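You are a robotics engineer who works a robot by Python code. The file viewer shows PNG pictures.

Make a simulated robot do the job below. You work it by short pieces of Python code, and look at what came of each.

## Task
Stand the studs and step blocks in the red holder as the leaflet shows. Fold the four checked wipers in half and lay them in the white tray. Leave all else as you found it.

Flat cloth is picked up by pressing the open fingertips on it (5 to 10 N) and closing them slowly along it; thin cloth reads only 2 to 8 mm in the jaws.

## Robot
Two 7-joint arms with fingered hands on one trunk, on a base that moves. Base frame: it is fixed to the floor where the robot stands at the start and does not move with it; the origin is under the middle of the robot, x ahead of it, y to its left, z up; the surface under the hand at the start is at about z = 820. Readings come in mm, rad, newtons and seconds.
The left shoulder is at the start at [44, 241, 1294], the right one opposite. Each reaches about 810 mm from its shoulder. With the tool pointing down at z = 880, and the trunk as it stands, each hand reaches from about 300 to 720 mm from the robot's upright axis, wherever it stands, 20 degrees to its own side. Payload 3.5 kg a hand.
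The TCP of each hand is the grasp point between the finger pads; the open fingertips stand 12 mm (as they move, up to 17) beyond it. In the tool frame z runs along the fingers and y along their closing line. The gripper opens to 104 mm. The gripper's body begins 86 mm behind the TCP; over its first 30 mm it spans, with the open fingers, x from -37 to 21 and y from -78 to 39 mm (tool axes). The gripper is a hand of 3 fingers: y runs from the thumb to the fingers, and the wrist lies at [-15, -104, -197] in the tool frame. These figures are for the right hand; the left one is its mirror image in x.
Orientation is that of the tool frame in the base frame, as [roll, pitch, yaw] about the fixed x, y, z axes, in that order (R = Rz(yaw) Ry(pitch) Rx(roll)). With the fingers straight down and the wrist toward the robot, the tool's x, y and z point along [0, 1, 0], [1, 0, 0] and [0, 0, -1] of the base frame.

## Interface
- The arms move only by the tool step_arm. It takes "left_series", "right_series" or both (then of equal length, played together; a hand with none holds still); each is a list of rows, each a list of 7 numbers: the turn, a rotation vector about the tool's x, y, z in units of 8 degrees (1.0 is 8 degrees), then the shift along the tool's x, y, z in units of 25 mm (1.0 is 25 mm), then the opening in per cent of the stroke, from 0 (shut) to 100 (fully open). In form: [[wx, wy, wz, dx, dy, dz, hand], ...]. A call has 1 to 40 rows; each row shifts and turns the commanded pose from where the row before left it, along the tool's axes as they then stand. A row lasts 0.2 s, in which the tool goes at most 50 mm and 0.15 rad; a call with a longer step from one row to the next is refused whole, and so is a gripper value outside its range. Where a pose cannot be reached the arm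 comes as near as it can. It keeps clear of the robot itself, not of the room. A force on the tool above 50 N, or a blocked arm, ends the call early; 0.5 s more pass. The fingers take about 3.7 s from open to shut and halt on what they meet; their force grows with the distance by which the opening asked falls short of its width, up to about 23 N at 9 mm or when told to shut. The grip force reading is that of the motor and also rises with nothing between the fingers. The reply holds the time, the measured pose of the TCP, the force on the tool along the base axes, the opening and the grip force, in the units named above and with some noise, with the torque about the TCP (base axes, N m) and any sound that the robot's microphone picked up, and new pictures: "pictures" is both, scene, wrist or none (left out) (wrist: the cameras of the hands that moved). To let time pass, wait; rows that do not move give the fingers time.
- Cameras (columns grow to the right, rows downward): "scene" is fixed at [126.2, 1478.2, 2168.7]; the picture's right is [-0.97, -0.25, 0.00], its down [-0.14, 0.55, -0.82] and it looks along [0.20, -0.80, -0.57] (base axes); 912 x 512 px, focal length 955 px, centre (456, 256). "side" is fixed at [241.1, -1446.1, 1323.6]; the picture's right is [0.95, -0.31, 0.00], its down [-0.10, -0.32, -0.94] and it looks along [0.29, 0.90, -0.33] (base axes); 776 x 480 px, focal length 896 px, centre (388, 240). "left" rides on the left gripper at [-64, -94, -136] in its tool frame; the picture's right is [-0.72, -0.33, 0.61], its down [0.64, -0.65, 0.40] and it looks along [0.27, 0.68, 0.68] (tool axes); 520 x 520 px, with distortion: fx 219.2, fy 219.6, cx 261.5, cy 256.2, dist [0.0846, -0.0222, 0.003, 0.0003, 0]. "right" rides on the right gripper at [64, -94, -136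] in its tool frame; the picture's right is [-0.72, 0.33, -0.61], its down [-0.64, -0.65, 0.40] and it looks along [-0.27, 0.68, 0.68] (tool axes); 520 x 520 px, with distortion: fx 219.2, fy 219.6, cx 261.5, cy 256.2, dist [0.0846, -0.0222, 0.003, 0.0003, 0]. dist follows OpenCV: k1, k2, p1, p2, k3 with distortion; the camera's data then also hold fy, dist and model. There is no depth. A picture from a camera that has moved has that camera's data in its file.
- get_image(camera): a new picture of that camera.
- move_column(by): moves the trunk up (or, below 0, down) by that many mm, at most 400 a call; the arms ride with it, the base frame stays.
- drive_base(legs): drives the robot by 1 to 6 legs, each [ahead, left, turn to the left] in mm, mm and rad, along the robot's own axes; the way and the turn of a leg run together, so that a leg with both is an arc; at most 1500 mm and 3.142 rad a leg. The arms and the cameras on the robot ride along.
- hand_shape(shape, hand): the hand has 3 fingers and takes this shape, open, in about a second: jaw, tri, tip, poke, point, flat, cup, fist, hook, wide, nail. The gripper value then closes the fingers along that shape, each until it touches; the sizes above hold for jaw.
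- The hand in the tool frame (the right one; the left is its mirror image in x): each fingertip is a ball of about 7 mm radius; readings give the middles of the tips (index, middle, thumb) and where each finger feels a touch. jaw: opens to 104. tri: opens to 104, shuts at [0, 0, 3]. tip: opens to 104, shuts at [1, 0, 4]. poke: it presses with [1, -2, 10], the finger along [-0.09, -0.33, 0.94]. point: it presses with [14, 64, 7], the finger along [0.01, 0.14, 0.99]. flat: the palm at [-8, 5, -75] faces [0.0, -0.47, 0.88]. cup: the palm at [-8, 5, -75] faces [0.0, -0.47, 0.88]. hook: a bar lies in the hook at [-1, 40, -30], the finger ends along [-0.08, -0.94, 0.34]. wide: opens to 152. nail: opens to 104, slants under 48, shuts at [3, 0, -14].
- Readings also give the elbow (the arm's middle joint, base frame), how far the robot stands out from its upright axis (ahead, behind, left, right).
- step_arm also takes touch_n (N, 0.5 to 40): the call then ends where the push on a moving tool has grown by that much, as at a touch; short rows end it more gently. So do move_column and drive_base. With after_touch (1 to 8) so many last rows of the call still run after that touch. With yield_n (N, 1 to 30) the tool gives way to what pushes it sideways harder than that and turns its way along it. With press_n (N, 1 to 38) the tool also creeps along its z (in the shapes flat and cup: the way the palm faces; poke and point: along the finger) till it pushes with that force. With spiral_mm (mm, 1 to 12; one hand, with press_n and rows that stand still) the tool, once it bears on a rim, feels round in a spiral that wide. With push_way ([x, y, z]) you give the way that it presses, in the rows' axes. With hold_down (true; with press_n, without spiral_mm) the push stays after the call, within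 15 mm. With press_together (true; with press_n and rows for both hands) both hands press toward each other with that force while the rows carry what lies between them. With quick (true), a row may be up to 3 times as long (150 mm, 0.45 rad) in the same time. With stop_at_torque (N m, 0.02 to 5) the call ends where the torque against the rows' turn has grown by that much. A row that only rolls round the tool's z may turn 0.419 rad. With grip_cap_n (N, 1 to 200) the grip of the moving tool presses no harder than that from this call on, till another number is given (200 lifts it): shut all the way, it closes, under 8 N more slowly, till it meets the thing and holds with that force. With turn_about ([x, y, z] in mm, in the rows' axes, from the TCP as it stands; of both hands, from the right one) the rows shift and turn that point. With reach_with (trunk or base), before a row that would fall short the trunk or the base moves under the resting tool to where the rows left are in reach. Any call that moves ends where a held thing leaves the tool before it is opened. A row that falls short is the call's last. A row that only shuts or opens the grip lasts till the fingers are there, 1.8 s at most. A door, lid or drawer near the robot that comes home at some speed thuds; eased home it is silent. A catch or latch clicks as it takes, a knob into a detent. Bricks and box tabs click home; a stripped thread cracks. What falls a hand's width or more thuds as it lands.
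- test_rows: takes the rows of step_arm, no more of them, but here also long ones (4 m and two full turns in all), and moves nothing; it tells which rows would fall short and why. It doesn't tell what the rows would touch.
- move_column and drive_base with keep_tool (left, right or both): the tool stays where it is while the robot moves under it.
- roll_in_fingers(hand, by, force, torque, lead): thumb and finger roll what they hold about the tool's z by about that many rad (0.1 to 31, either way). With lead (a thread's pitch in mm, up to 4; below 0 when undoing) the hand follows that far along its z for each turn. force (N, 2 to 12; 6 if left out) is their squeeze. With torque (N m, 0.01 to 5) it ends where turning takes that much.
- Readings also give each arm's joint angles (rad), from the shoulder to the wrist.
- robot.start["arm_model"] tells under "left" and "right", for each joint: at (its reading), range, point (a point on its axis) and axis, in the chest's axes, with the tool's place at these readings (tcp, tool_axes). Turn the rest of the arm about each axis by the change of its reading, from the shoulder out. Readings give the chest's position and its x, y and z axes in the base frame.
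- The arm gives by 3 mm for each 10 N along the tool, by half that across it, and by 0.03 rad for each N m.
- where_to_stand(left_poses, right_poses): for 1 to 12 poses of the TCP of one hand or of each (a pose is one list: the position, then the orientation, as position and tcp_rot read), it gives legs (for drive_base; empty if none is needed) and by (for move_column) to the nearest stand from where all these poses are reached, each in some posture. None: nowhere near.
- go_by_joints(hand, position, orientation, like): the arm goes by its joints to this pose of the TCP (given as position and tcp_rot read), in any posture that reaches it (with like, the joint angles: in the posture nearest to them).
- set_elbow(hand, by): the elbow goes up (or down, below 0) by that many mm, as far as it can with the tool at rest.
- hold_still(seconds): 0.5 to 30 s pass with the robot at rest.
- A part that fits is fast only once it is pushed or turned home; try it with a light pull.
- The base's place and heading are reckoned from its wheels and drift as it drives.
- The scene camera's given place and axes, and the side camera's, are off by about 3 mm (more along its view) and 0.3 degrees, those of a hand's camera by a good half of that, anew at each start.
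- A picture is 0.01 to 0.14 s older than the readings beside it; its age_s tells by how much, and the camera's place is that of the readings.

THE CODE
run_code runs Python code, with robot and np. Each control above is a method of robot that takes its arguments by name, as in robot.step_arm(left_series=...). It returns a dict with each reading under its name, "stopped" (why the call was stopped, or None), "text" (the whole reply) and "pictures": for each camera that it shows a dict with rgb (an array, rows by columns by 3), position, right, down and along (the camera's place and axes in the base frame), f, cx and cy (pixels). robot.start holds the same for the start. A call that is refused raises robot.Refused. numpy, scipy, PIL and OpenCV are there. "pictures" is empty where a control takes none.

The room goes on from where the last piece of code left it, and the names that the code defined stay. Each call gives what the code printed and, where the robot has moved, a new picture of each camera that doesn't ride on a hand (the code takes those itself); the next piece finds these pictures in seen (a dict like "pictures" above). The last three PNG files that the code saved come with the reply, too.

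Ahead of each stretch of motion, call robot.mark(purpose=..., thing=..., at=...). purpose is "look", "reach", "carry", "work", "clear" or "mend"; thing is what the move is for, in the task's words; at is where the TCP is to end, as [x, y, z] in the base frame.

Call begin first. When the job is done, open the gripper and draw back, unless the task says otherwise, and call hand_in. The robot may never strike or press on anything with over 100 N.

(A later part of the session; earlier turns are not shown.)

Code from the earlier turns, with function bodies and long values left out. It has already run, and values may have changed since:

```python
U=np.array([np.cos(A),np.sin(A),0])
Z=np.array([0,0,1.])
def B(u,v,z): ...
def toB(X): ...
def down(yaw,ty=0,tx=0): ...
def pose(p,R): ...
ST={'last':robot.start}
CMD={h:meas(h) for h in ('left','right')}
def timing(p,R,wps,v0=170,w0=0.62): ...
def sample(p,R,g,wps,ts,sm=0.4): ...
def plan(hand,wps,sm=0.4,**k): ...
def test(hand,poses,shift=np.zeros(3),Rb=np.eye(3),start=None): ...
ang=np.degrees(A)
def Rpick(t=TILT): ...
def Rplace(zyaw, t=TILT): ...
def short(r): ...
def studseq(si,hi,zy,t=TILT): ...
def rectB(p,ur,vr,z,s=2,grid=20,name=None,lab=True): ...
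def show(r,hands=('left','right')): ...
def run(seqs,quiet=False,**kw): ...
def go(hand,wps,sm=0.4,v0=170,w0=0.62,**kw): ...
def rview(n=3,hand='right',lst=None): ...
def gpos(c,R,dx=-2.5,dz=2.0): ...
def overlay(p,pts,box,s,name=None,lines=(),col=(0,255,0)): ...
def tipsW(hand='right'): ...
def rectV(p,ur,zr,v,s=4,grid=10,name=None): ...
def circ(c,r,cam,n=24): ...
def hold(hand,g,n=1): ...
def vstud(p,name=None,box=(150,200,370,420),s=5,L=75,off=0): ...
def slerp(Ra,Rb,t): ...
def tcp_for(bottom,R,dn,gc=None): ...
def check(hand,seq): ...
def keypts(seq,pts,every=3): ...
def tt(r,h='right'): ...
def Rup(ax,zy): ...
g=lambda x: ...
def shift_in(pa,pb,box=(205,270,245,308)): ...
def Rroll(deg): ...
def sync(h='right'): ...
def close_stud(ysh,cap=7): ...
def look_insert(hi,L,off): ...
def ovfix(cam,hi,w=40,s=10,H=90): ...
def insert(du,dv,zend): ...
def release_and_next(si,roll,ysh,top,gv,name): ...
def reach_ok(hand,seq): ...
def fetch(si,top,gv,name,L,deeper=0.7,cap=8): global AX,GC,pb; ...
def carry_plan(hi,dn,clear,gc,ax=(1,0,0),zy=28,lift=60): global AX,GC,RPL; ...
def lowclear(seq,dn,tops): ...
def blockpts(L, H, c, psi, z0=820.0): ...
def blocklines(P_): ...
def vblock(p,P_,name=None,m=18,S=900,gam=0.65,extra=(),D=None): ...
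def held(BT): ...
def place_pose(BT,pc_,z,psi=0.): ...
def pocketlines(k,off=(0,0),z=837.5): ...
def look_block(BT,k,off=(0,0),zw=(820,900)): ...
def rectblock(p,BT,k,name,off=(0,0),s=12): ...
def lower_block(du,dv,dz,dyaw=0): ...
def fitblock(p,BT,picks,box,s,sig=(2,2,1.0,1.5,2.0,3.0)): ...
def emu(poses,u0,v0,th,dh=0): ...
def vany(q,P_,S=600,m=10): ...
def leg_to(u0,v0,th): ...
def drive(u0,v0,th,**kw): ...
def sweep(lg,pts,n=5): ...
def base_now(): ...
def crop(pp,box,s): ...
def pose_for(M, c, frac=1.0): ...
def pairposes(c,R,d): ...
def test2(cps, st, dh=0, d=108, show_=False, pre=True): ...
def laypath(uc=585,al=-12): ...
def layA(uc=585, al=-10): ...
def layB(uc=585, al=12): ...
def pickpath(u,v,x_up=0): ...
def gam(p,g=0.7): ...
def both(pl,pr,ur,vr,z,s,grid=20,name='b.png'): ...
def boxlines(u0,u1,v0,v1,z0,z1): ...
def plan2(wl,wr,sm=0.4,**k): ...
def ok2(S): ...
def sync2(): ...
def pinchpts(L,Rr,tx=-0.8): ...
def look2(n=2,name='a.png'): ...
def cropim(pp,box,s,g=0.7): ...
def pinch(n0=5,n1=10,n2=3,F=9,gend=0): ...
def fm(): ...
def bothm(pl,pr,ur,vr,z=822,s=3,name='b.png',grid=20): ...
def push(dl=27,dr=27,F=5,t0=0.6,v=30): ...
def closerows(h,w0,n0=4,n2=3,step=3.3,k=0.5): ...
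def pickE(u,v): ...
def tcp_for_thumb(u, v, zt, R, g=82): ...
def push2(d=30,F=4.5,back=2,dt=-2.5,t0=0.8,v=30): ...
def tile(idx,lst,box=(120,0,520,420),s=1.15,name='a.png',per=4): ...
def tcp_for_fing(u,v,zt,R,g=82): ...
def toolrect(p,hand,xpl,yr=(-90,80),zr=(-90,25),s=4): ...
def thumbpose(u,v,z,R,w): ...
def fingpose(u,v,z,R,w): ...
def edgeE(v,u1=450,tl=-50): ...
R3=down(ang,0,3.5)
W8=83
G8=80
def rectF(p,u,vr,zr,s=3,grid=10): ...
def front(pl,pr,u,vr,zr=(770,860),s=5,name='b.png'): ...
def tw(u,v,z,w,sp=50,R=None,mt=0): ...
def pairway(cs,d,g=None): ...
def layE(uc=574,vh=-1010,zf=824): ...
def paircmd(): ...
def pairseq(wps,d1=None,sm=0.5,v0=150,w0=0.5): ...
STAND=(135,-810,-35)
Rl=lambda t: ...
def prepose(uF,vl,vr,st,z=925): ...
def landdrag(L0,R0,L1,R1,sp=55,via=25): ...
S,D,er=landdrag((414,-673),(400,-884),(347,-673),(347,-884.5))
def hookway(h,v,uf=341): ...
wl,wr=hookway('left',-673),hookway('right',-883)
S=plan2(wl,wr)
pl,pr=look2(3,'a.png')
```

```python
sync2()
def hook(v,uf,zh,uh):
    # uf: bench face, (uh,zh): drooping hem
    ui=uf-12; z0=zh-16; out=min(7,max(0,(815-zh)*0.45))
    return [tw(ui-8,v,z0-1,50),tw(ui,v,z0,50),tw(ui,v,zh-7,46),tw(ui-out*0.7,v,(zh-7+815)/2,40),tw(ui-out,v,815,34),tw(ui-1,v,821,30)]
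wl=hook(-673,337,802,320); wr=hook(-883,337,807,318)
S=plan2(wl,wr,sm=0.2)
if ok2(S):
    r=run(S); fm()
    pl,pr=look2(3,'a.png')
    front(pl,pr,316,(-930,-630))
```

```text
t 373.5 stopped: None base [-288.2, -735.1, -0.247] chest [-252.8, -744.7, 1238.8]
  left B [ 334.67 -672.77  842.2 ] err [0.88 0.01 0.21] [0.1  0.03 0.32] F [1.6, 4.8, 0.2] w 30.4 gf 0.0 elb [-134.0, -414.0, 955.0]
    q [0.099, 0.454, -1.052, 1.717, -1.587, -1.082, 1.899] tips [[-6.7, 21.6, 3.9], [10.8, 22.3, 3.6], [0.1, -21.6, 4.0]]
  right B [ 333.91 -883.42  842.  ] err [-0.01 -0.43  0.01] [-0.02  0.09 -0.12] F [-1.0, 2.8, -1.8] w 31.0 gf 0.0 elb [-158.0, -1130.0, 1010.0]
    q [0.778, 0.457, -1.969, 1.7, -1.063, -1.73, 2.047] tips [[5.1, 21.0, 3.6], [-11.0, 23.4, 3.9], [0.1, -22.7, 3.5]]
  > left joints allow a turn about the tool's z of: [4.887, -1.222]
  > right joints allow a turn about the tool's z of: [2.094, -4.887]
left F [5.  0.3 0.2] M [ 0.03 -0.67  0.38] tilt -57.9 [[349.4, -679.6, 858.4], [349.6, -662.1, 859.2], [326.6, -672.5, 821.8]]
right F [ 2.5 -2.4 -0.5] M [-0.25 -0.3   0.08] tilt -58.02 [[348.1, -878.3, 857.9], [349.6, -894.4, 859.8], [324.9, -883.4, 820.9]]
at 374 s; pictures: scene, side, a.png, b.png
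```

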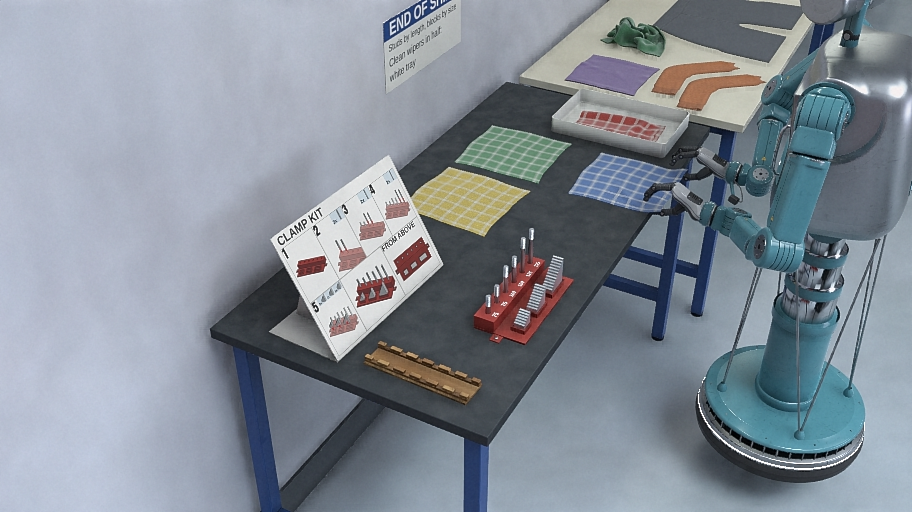

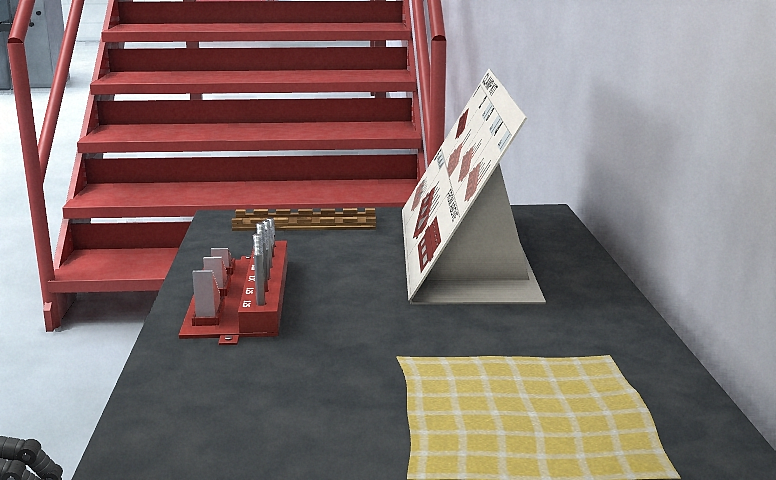

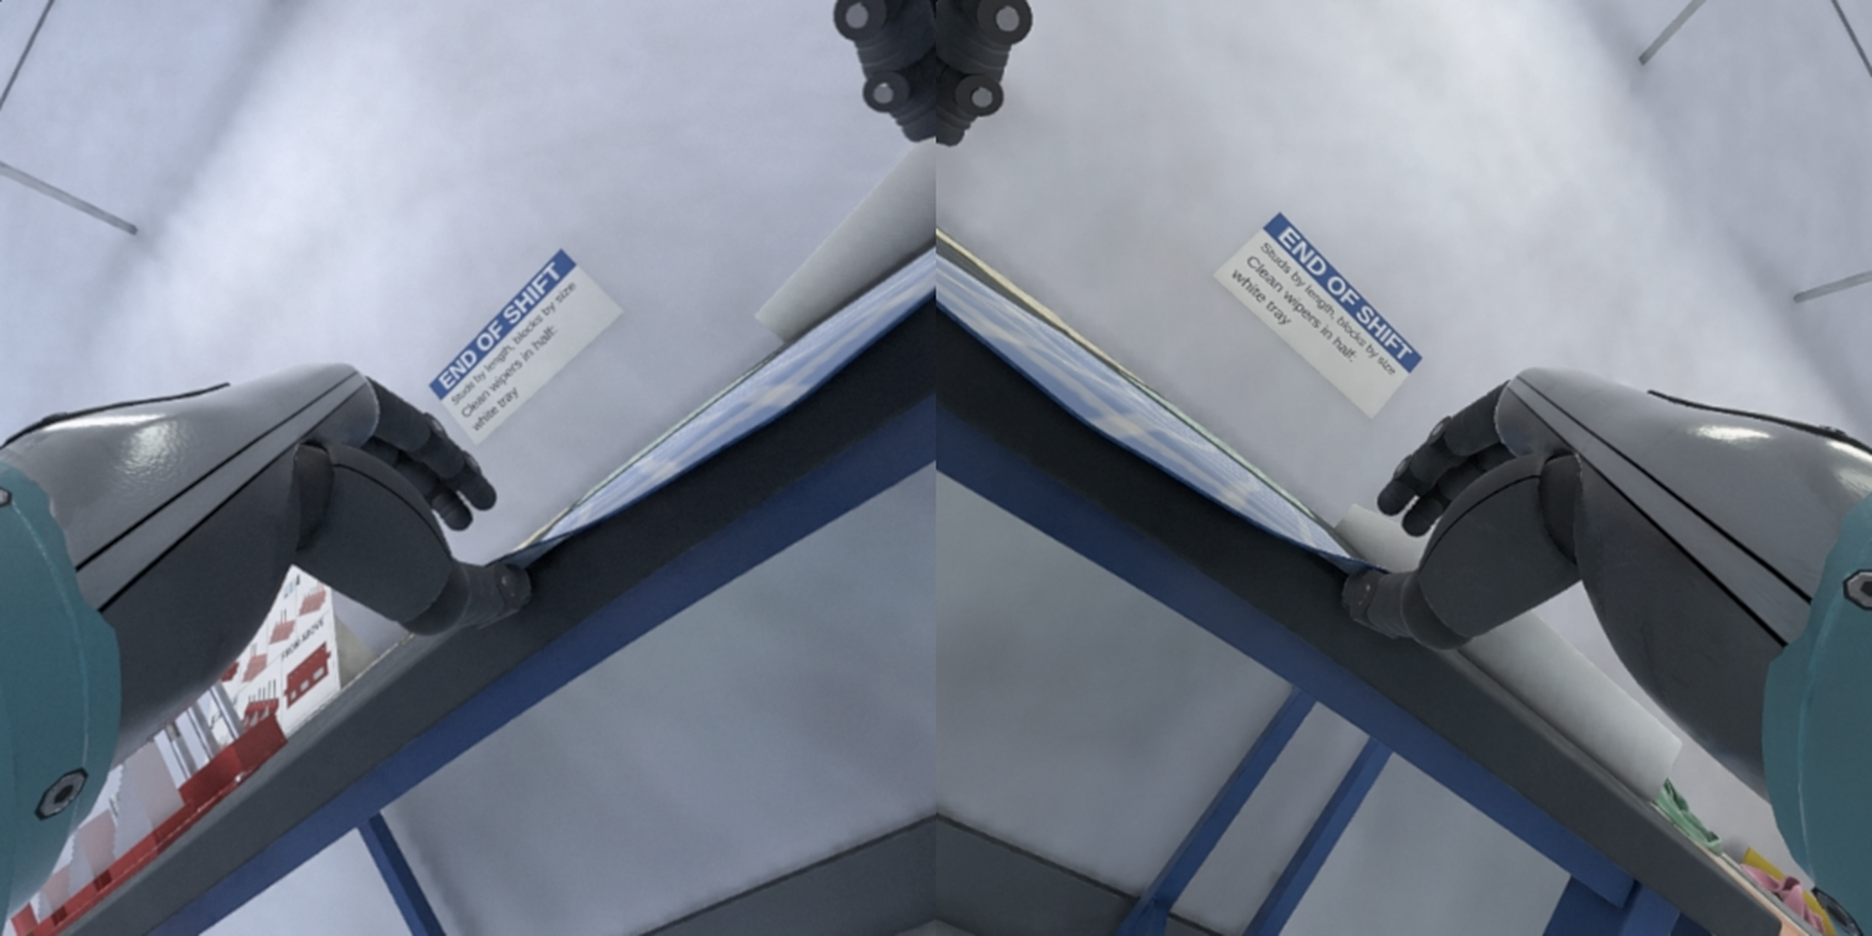

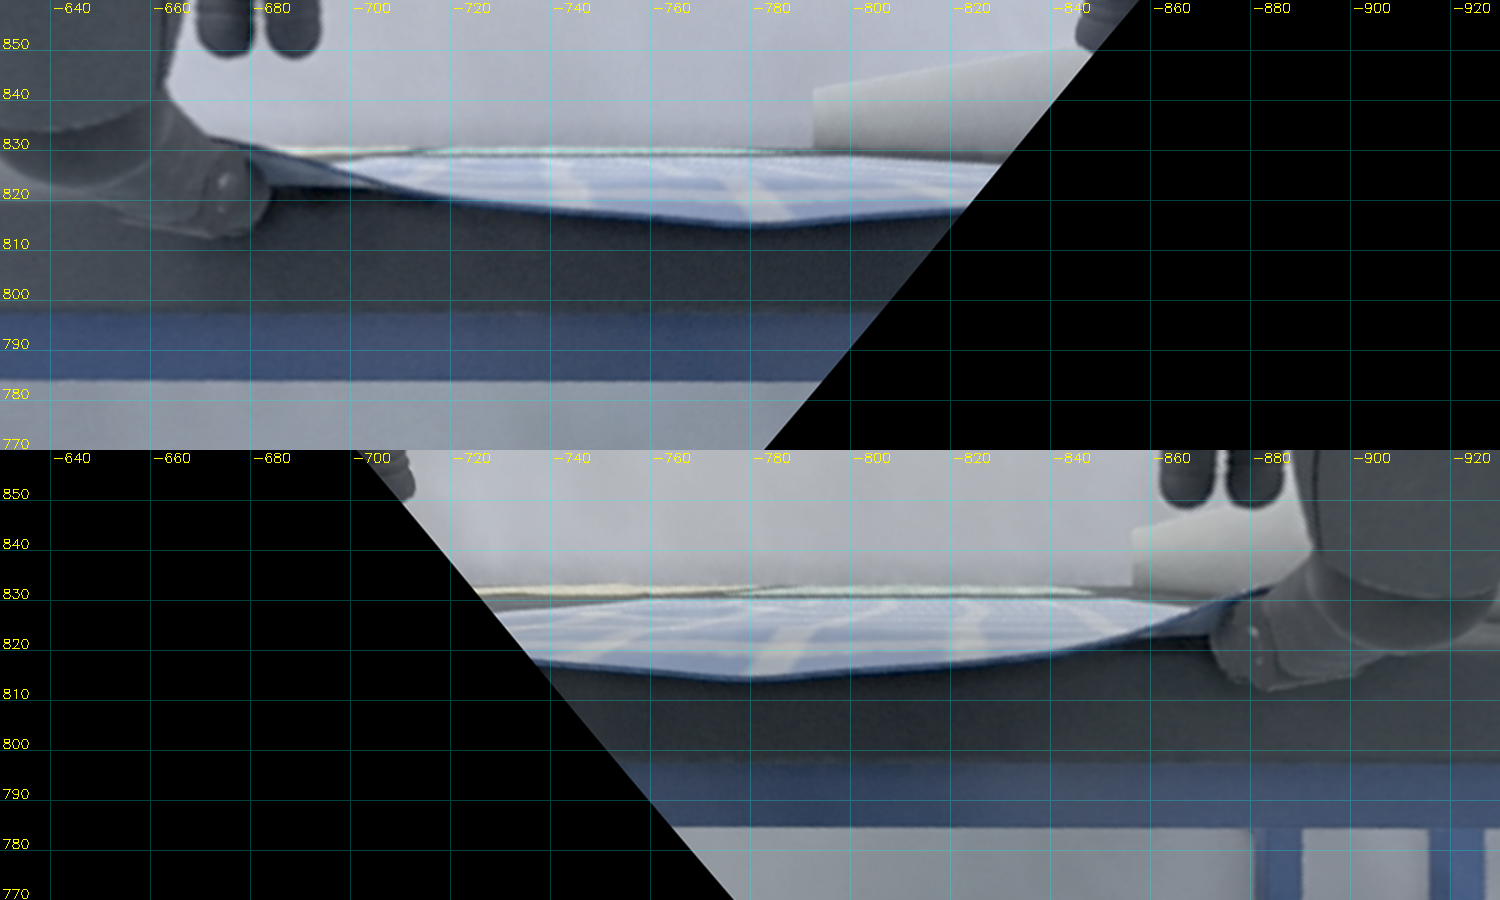

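```python
def closeup(vl,vr,ut,thing):
    robot.mark(purpose='reach',thing=thing+', pinch the near corners',at=list(map(float,tw(ut,vr,823.5,0)[0])))
    r=run(plan2([tw(ut,vl,823.5,0,mt=1.2),tw(ut,vl,823.5,0,mt=0.4)],[tw(ut,vr,823.5,0,mt=1.2),tw(ut,vr,823.5,0,mt=0.4)],sm=0.2),grip_cap_n=12); fm(); return r
r=closeup(-673,-883,324,'blue wiper')
vc=-778
e=emu(layE()[:1],*STAND)[0]
robot.mark(purpose='carry',thing='blue wiper',at=list(map(float,pairposes(*e,105)['right'][0])))
S=pairseq([(B(330,vc,860),down(ang,0,-55),None,70),(B(368,vc,935),down(ang,0,-42),None,110)],d1=104.5,sm=0.4)
if ok2(S):
    r=run(S); fm()
    pl,pr=look2(2,'a.png')
```

```text
t 376.2 stopped: None base [-288.2, -735.1, -0.247] chest [-252.8, -744.8, 1238.8]
  left B [ 326.98 -673.    831.9 ] err [ 1.08 -0.28  0.13] [-0.02  0.03  0.32] F [2.5, 3.4, 1.7] w 0.0 gf 12.3 elb [-138.0, -415.0, 954.0]
    q [0.089, 0.449, -1.066, 1.682, -1.618, -1.1, 1.937] tips [[-7.1, 4.7, 4.4], [10.6, -1.2, 3.9], [-0.9, -7.3, 4.4]]
  right B [ 326.67 -882.6   831.9 ] err [0.88 0.18 0.13] [-0.02  0.18 -0.18] F [-0.5, 2.1, -0.8] w 0.0 gf 12.0 elb [-162.0, -1125.0, 1004.0]
    q [0.752, 0.443, -1.974, 1.667, -1.079, -1.737, 2.065] tips [[6.0, 1.8, 3.8], [-10.8, 2.7, 4.7], [0.2, -11.4, 4.0]]
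  > left joints allow a turn about the tool's z of: [4.887, -1.396]
  > right joints allow a turn about the tool's z of: [1.92, -4.887]
left F [3.9 2.3 0.4] M [ 0.04 -0.55  0.33] tilt -58.02 [[333.2, -680.1, 833.5], [329.7, -662.4, 828.9], [326.8, -673.9, 823.4]]
right F [ 1.9 -1.2 -0.4] M [-0.16 -0.2   0.03] tilt -58.02 [[330.8, -876.6, 831.4], [332.1, -893.4, 831.7], [324.0, -882.4, 820.1]]
t 379.0 stopped: None base [-288.2, -735.1, -0.247] chest [-252.8, -744.8, 1238.7]
  left B [ 368.56 -674.05  935.1 ] err [ 0.4  -0.68  0.1 ] [-0.2  -0.1   0.03] F [1.6, 2.9, 0.7] w 0.0 gf 12.0 elb [-99.0, -416.0, 961.0]
    q [0.209, 0.468, -0.89, 2.173, -0.822, -1.121, 1.162] tips [[-4.9, 4.9, 5.0], [12.1, -1.2, 4.0], [0.7, -7.3, 3.3]]
  right B [ 368.39 -882.18  935.8 ] err [0.46 0.21 0.8 ] [ 0.08 -0.   -0.34] F [-1.2, 2.0, -1.5] w 0.0 gf 12.0 elb [-131.0, -1177.0, 1069.0]
    q [1.011, 0.602, -1.77, 2.161, -0.578, -1.641, 1.714] tips [[8.9, 2.6, 4.0], [-10.6, -0.4, 4.3], [0.6, -8.6, 3.1]]
  > left joints allow a turn about the tool's z of: [5.585, -0.873]
  > right joints allow a turn about the tool's z of: [1.571, -1.92]
left F [3.2 1.1 0. ] M [ 0.14 -0.44  0.28] tilt -42.2 [[375.5, -679.0, 934.7], [370.4, -662.0, 931.3], [365.4, -673.4, 927.8]]
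right F [ 1.7 -2.2  0. ] M [-0.27 -0.22  0.05] tilt -41.92 [[373.0, -873.3, 934.5], [371.0, -892.8, 932.4], [364.1, -881.6, 927.7]]
at 379 s; pictures: scene, side, a.png
```

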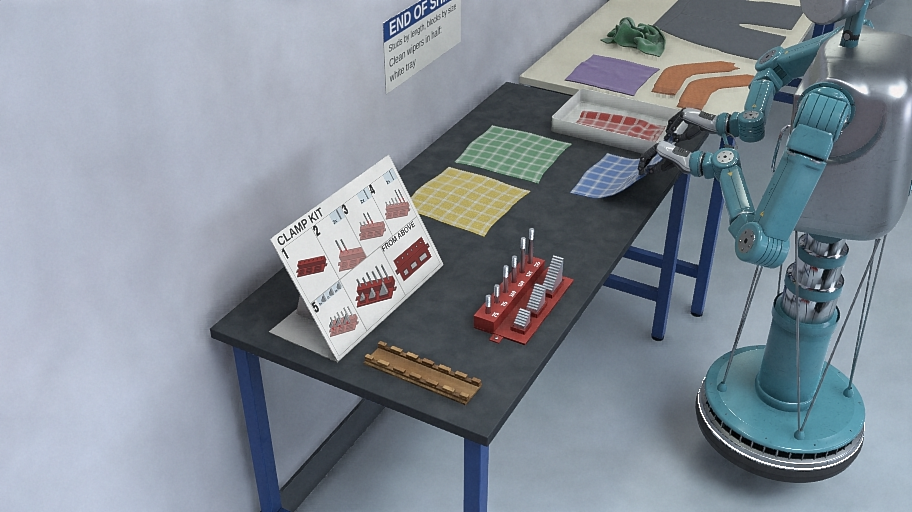

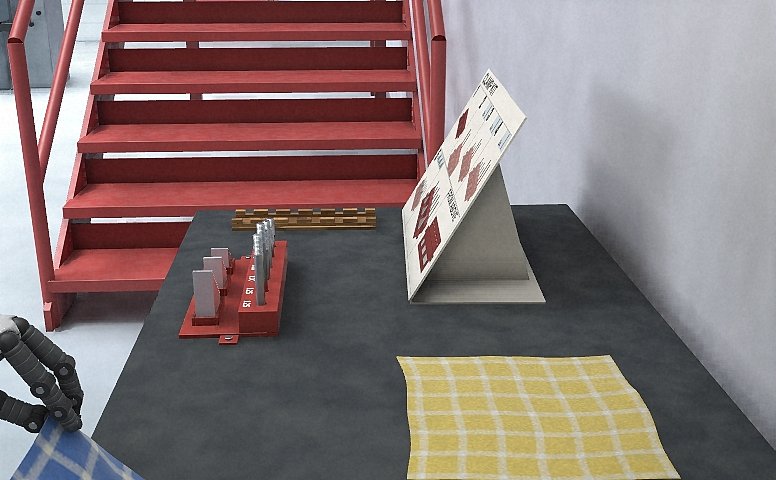

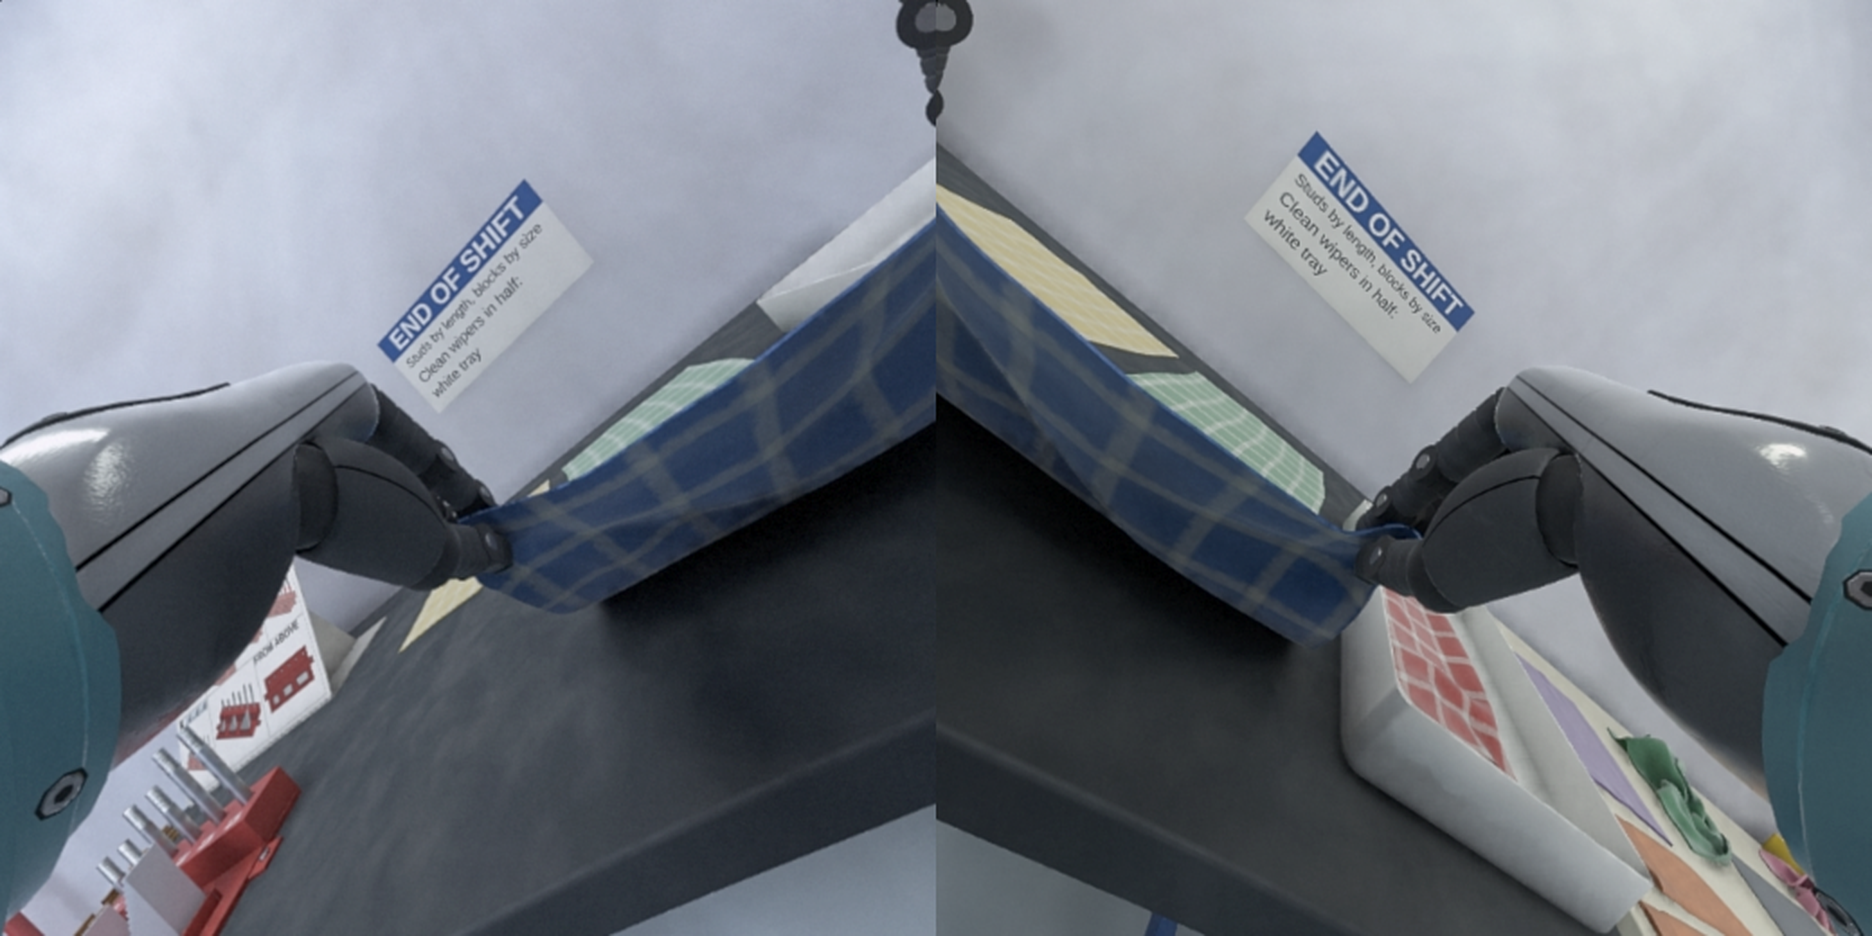

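```python
S=pairseq([(B(420,vc,1030),down(ang,0,-28)),(B(425,vc+8,1108),down(ang-8,0,-20)),(e[0]+Z*5,e[1])],d1=104)
if ok2(S):
    r=run(S); fm()
    pl,pr=look2(1,'a.png')
    lg=leg_to(*STAND); c0,R0,d0=paircmd()
    sweep(lg,[c0+R0[:,0]*135,c0-R0[:,0]*135,ST['last']['left_elbow'],ST['last']['right_elbow']],4)
```

```text
t 382.9 stopped: None base [-288.2, -735.2, -0.247] chest [-252.8, -744.9, 1238.9]
  left B [ 460.98 -632.37 1155.6 ] err [-0.08 -1.23  0.6 ] [-0.33  0.29  0.03] F [0.8, 0.9, -1.4] w 0.0 gf 12.4 elb [97.0, -468.0, 1111.0]
    q [1.108, 0.417, -0.288, 1.66, 1.173, -1.618, -0.281] tips [[-4.9, 4.9, 5.0], [12.1, -1.2, 4.0], [0.8, -7.1, 4.6]]
  right B [ 291.84 -750.21 1155.1 ] err [1.36 0.19 0.1 ] [ 0.3  -0.14 -0.14] F [-1.0, 0.5, -1.0] w 0.0 gf 11.5 elb [-43.0, -922.0, 1397.0]
    q [2.311, -0.316, -1.808, 1.517, 1.775, -2.007, 2.571] tips [[6.0, 1.1, 3.9], [-11.2, -0.6, 3.7], [0.8, -8.8, 4.3]]
  > left joints allow a turn about the tool's z of: [1.396, -1.047]
  > right joints allow a turn about the tool's z of: [0.349, -4.363]
left F [ 1.1 -0.9  1.2] M [-0.19 -0.16  0.06] tilt -15.33 [[460.5, -640.1, 1152.0], [470.8, -625.3, 1151.5], [458.4, -627.3, 1149.3]]
right F [-0.8 -1.   0.8] M [-0.19  0.14 -0.06] tilt -14.7 [[297.9, -748.4, 1151.6], [282.9, -757.0, 1151.4], [288.2, -743.7, 1148.7]]
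0.0 [ -96. -784.    0.] [[486.0, -613.0, 1155.0], [265.0, -769.0, 1155.0], [211.0, -429.0, 1111.0], [188.0, -904.0, 1397.0]]
0.33 [ -17. -777.    0.] [[587.0, -728.0, 1155.0], [339.0, -835.0, 1155.0], [354.0, -491.0, 1111.0], [236.0, -952.0, 1397.0]]
0.67 [  60. -786.    0.] [[662.0, -860.0, 1155.0], [398.0, -915.0, 1155.0], [483.0, -581.0, 1111.0], [274.0, -1008.0, 1397.0]]
1.0 [ 135. -810.    0.] [[709.0, -1005.0, 1155.0], [439.0, -1005.0, 1155.0], [590.0, -696.0, 1111.0], [299.0, -1071.0, 1397.0]]
at 384 s; pictures: scene, side, a.png
```

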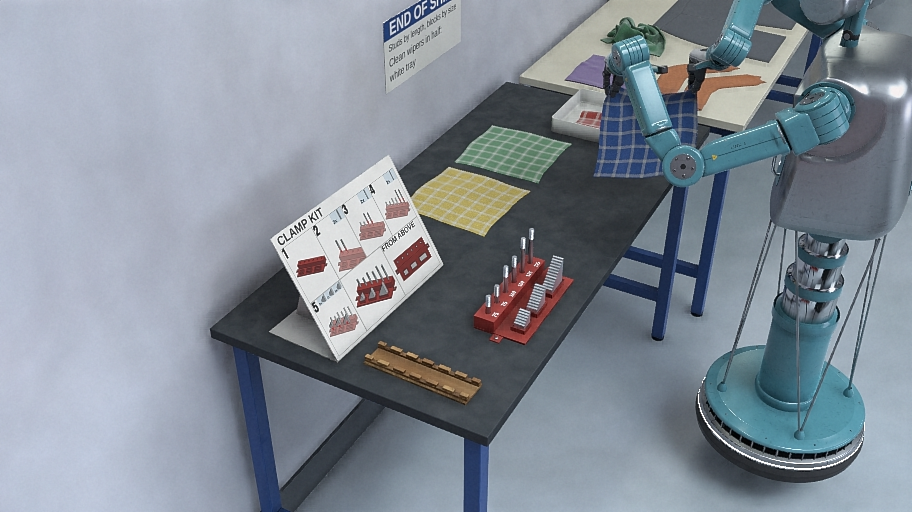

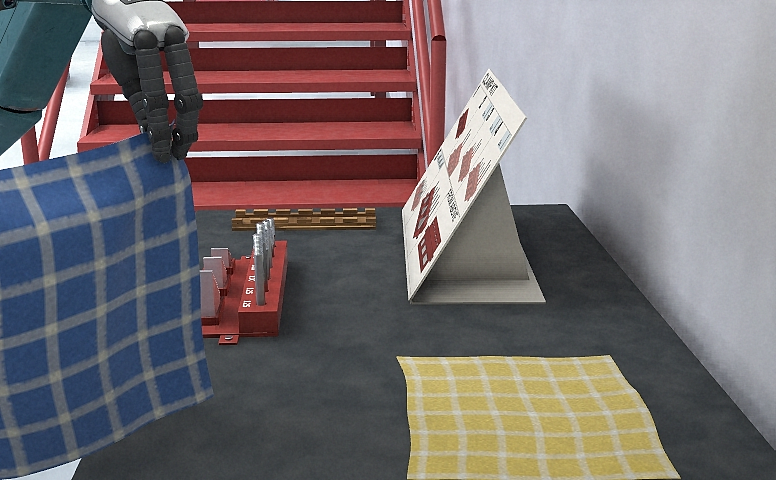

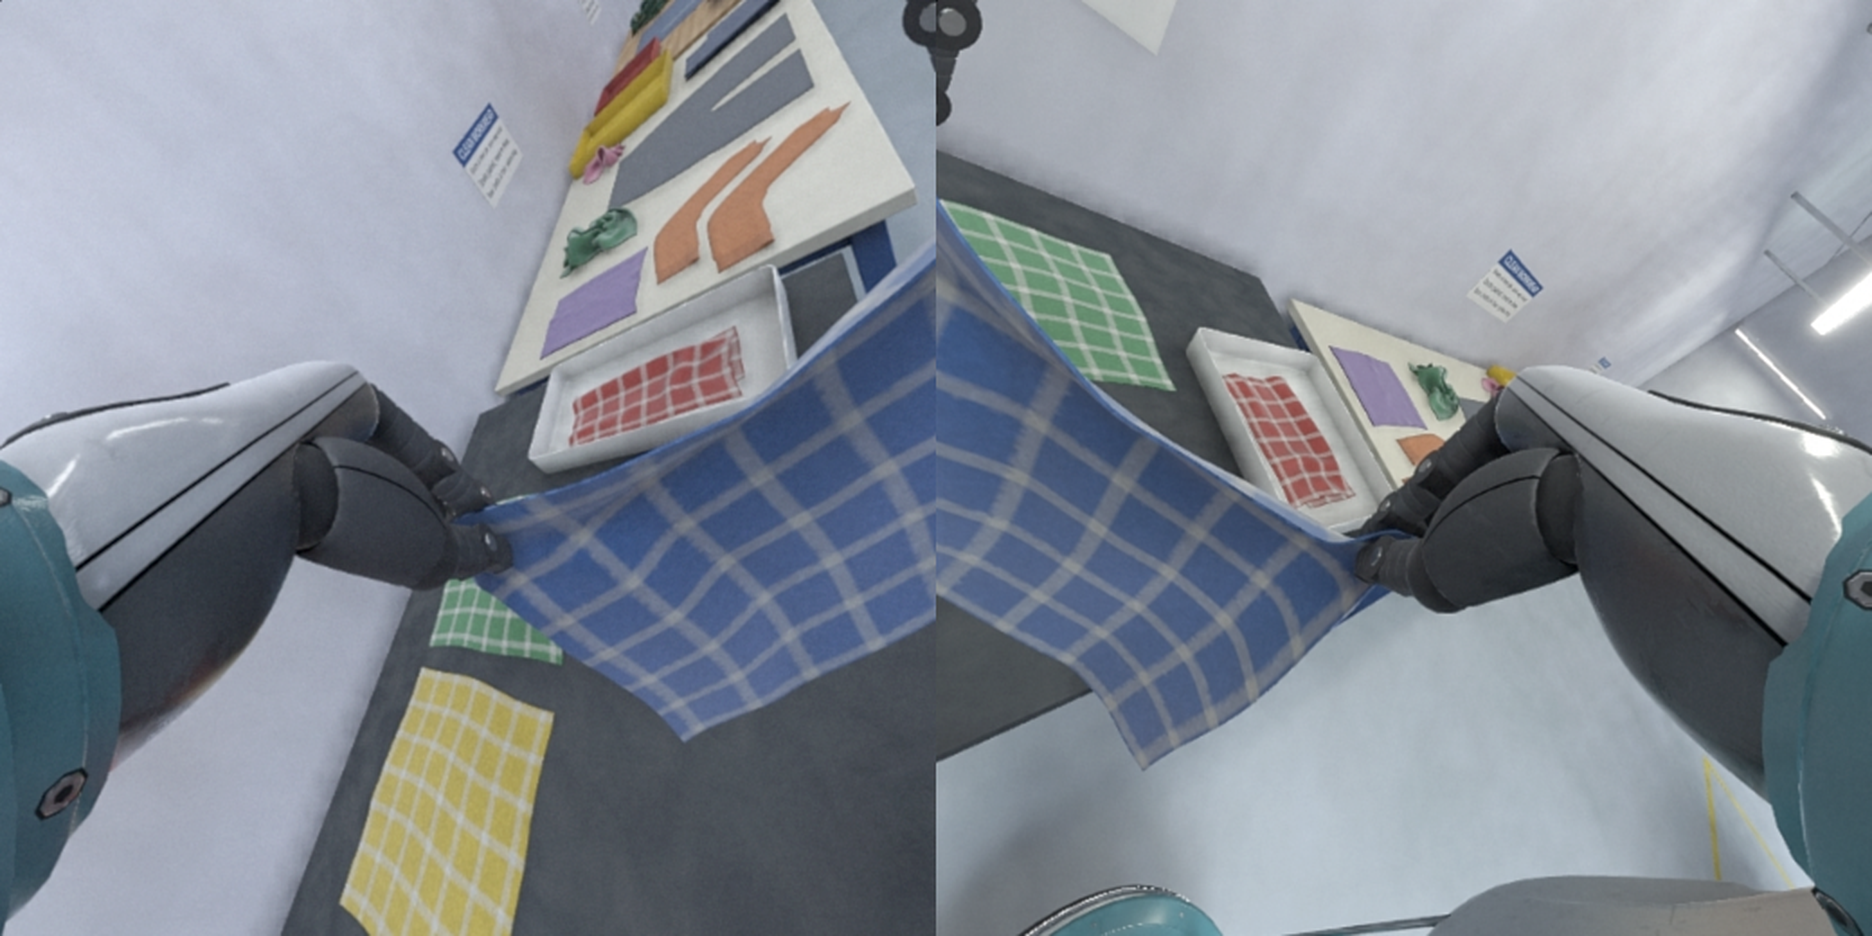

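```python
robot.mark(purpose='carry',thing='blue wiper',at=list(map(float,B(470,-1005,1155))))
r=drive(*STAND); fm()
pl,pr=look2(1,'a.png')
both(pl,pr,(360,790),(-1220,-920),868,2.2,20,'b.png')
print(toB(pl['position']),toB(pr['position']))
```

```text
leg [231.45  44.94  -0.61] -> base [ 133.36 -814.07    0.  ] -34.65351305100447
t 387.2 stopped: None base [-74.0, -821.6, -0.859] chest [-46.2, -847.8, 1238.8]
  left B [  680.62 -1003.82  1155.  ] err [0. 0. 0.] [0. 0. 0.] F [0.0, -0.3, -1.1] w 0.0 gf 11.9 elb [399.0, -819.0, 1111.0]
    q [1.108, 0.417, -0.288, 1.66, 1.171, -1.618, -0.279] tips [[-4.9, 4.9, 5.0], [12.1, -1.2, 4.0], [0.8, -7.1, 4.6]]
  right B [  474.38 -1003.78  1155.2 ] err [0. 0. 0.] [0. 0. 0.] F [0.4, 0.4, -0.4] w 0.0 gf 11.7 elb [25.0, -1112.0, 1397.0]
    q [2.313, -0.319, -1.808, 1.518, 1.773, -2.011, 2.573] tips [[6.0, 1.1, 3.9], [-11.7, -2.1, 4.1], [2.0, -9.0, 4.3]]
left F [ 0.1 -0.   1.1] M [-0.09 -0.04 -0.01] tilt -15.22 [[675.8, -1009.9, 1151.4], [692.7, -1003.6, 1150.9], [681.4, -998.2, 1148.7]]
right F [ 0.3 -0.6  0.3] M [-0.09 -0.03 -0.02] tilt -15.1 [[480.4, -1005.8, 1151.7], [462.7, -1002.9, 1150.7], [476.3, -996.2, 1148.7]]
[ 614.93 -877.93 1260.8 ] [ 537.52 -876.5  1261.8 ]
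at 389 s; pictures: scene, side, a.png, b.png
```

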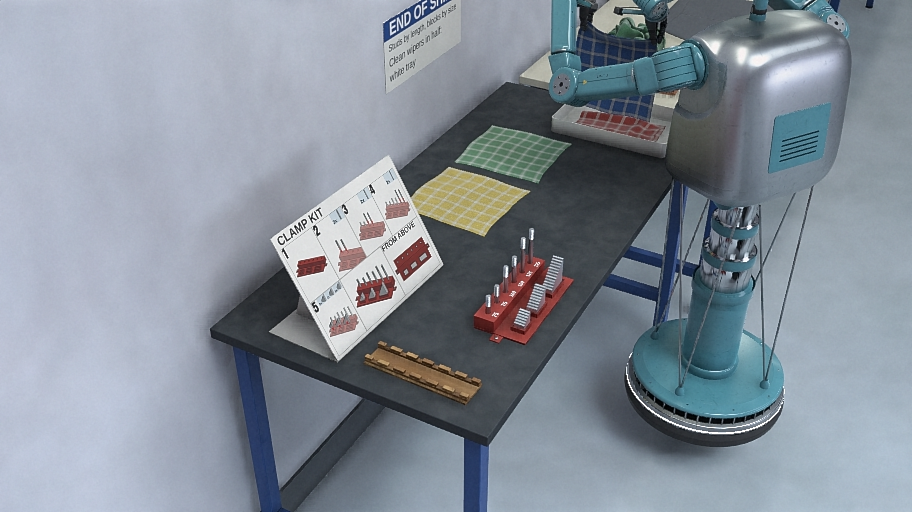

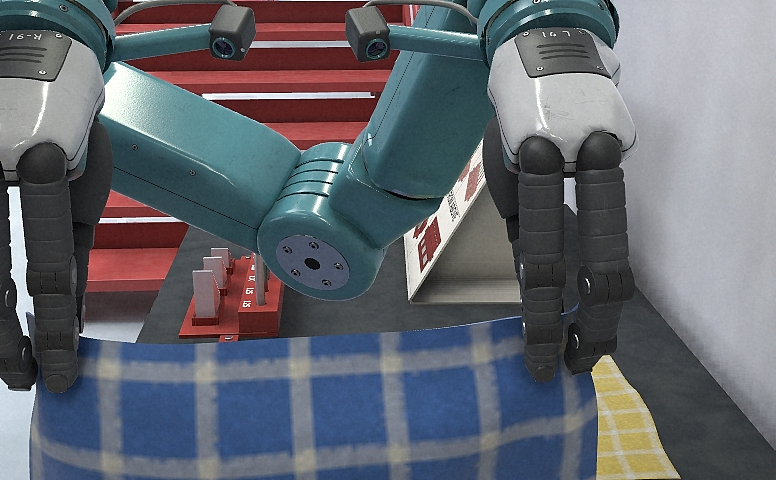

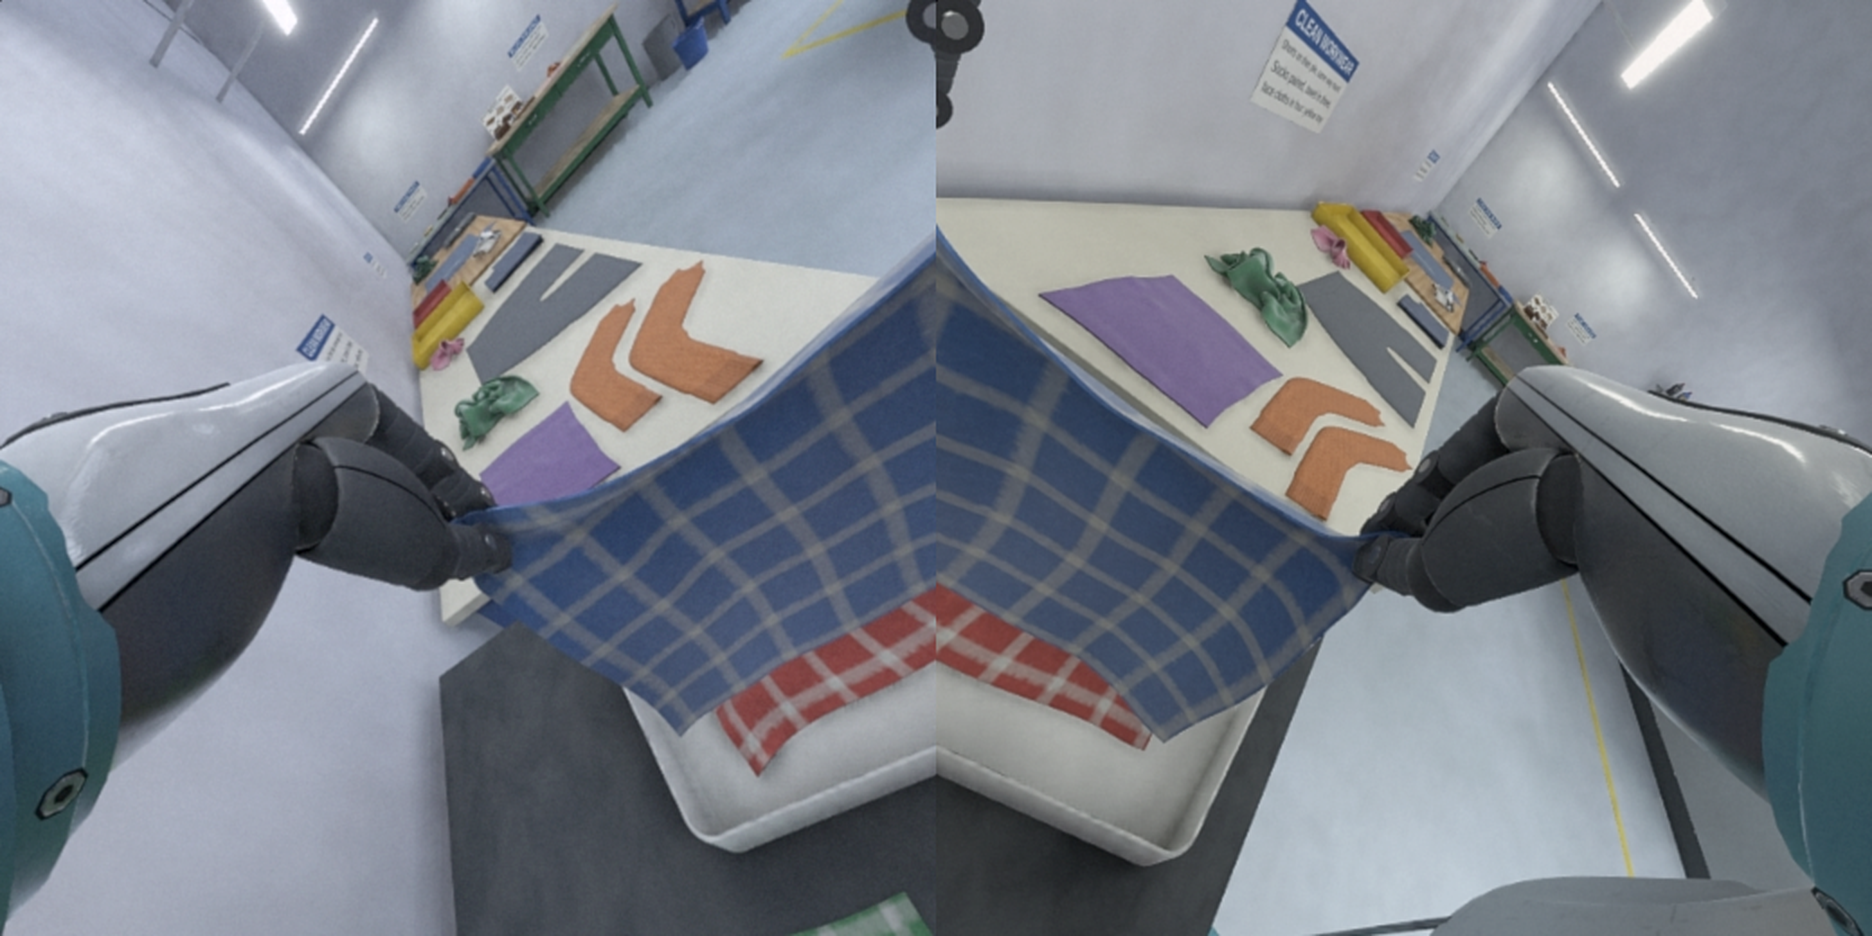

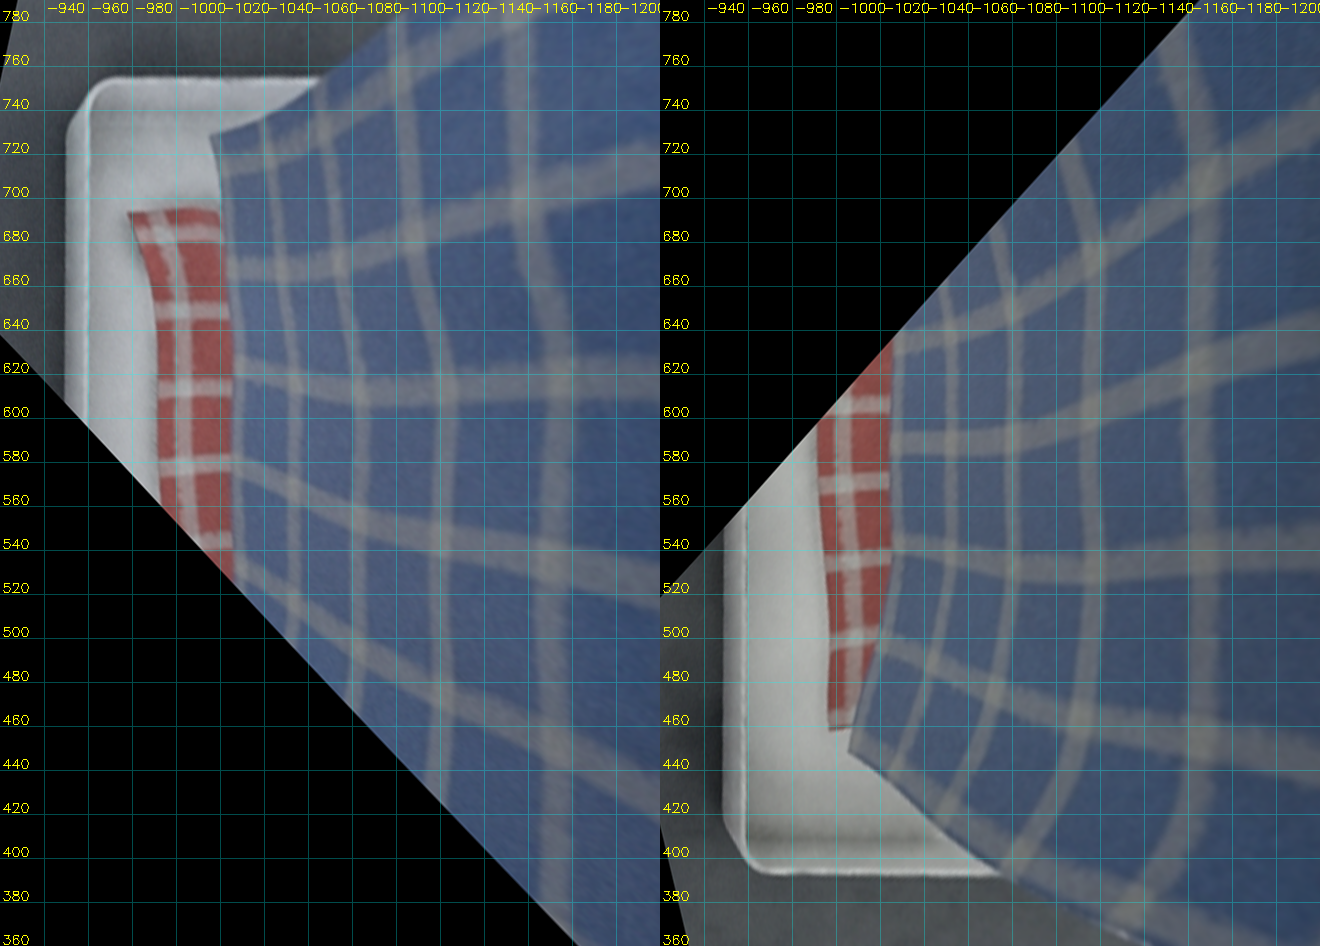

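```python
sync2()
def pass1(uc,vt,zt,vh):
    # vt,zt: TCP where the lower hem touches; vh: where that hem is to lie
    return [(B(uc,vt+13,zt+45),Rl(-12),None,60),(B(uc,vt+12,zt+15),Rl(-10),None,70),(B(uc,vt-2,zt-3),Rl(-8),None,70),(B(uc,vt-30,zt-19),Rl(-6),None,80),(B(uc,vh-80,zt-65),Rl(-5),None,100),(B(uc,vh-122,zt-117),Rl(-5),None,100)]
P1=pass1(566,-1016,1080,-1015)
robot.mark(purpose='work',thing='blue wiper, lay the first half in the tray',at=list(map(float,P1[-1][0]-U*104)))
S=pairseq(P1,d1=104.5,sm=0.4)
if ok2(S):
    r=run(S); fm()
    pl,pr=look2(2,'a.png')
    both(pl,pr,(380,770),(-1200,-940),833,2.6,20,'b.png')
```

```text
t 393.8 stopped: None base [-73.7, -821.7, -0.859] chest [-46.2, -847.5, 1238.8]
  left B [  670.72 -1137.31   963.2 ] err [ 0.13 -0.35  0.2 ] [-0.19  0.01 -0.07] F [0.0, 0.6, -0.6] w 0.0 gf 11.5 elb [331.0, -894.0, 1085.0]
    q [1.07, 0.098, -0.574, 1.079, 0.892, -1.239, -0.497] tips [[-4.9, 4.9, 5.0], [12.1, -1.2, 4.0], [1.1, -6.4, 4.4]]
  right B [  461.91 -1137.31   963.4 ] err [ 0.32 -0.41  0.4 ] [-0.13  0.28  0.13] F [0.1, 0.1, 0.1] w 0.0 gf 12.5 elb [-21.0, -1250.0, 1272.0]
    q [1.831, 0.096, -2.025, 1.78, 1.281, -1.758, 2.653] tips [[6.0, 1.1, 3.9], [-11.7, -2.1, 4.1], [1.4, -9.2, 4.0]]
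  > left joints allow a turn about the tool's z of: [0.524, -1.047]
  > right joints allow a turn about the tool's z of: [0.524, -1.92]
left F [-0.1 -0.6  0.5] M [-0.13  0.01 -0.02] tilt -5.19 [[665.8, -1142.6, 958.7], [682.8, -1136.5, 959.1], [671.8, -1131.3, 958.2]]
right F [ 0.1 -0.1 -0.1] M [-0.   -0.02 -0.02] tilt -5.13 [[467.9, -1138.8, 959.6], [450.2, -1135.6, 959.1], [463.4, -1128.5, 958.6]]
at 394 s; pictures: scene, side, a.png, b.png
```

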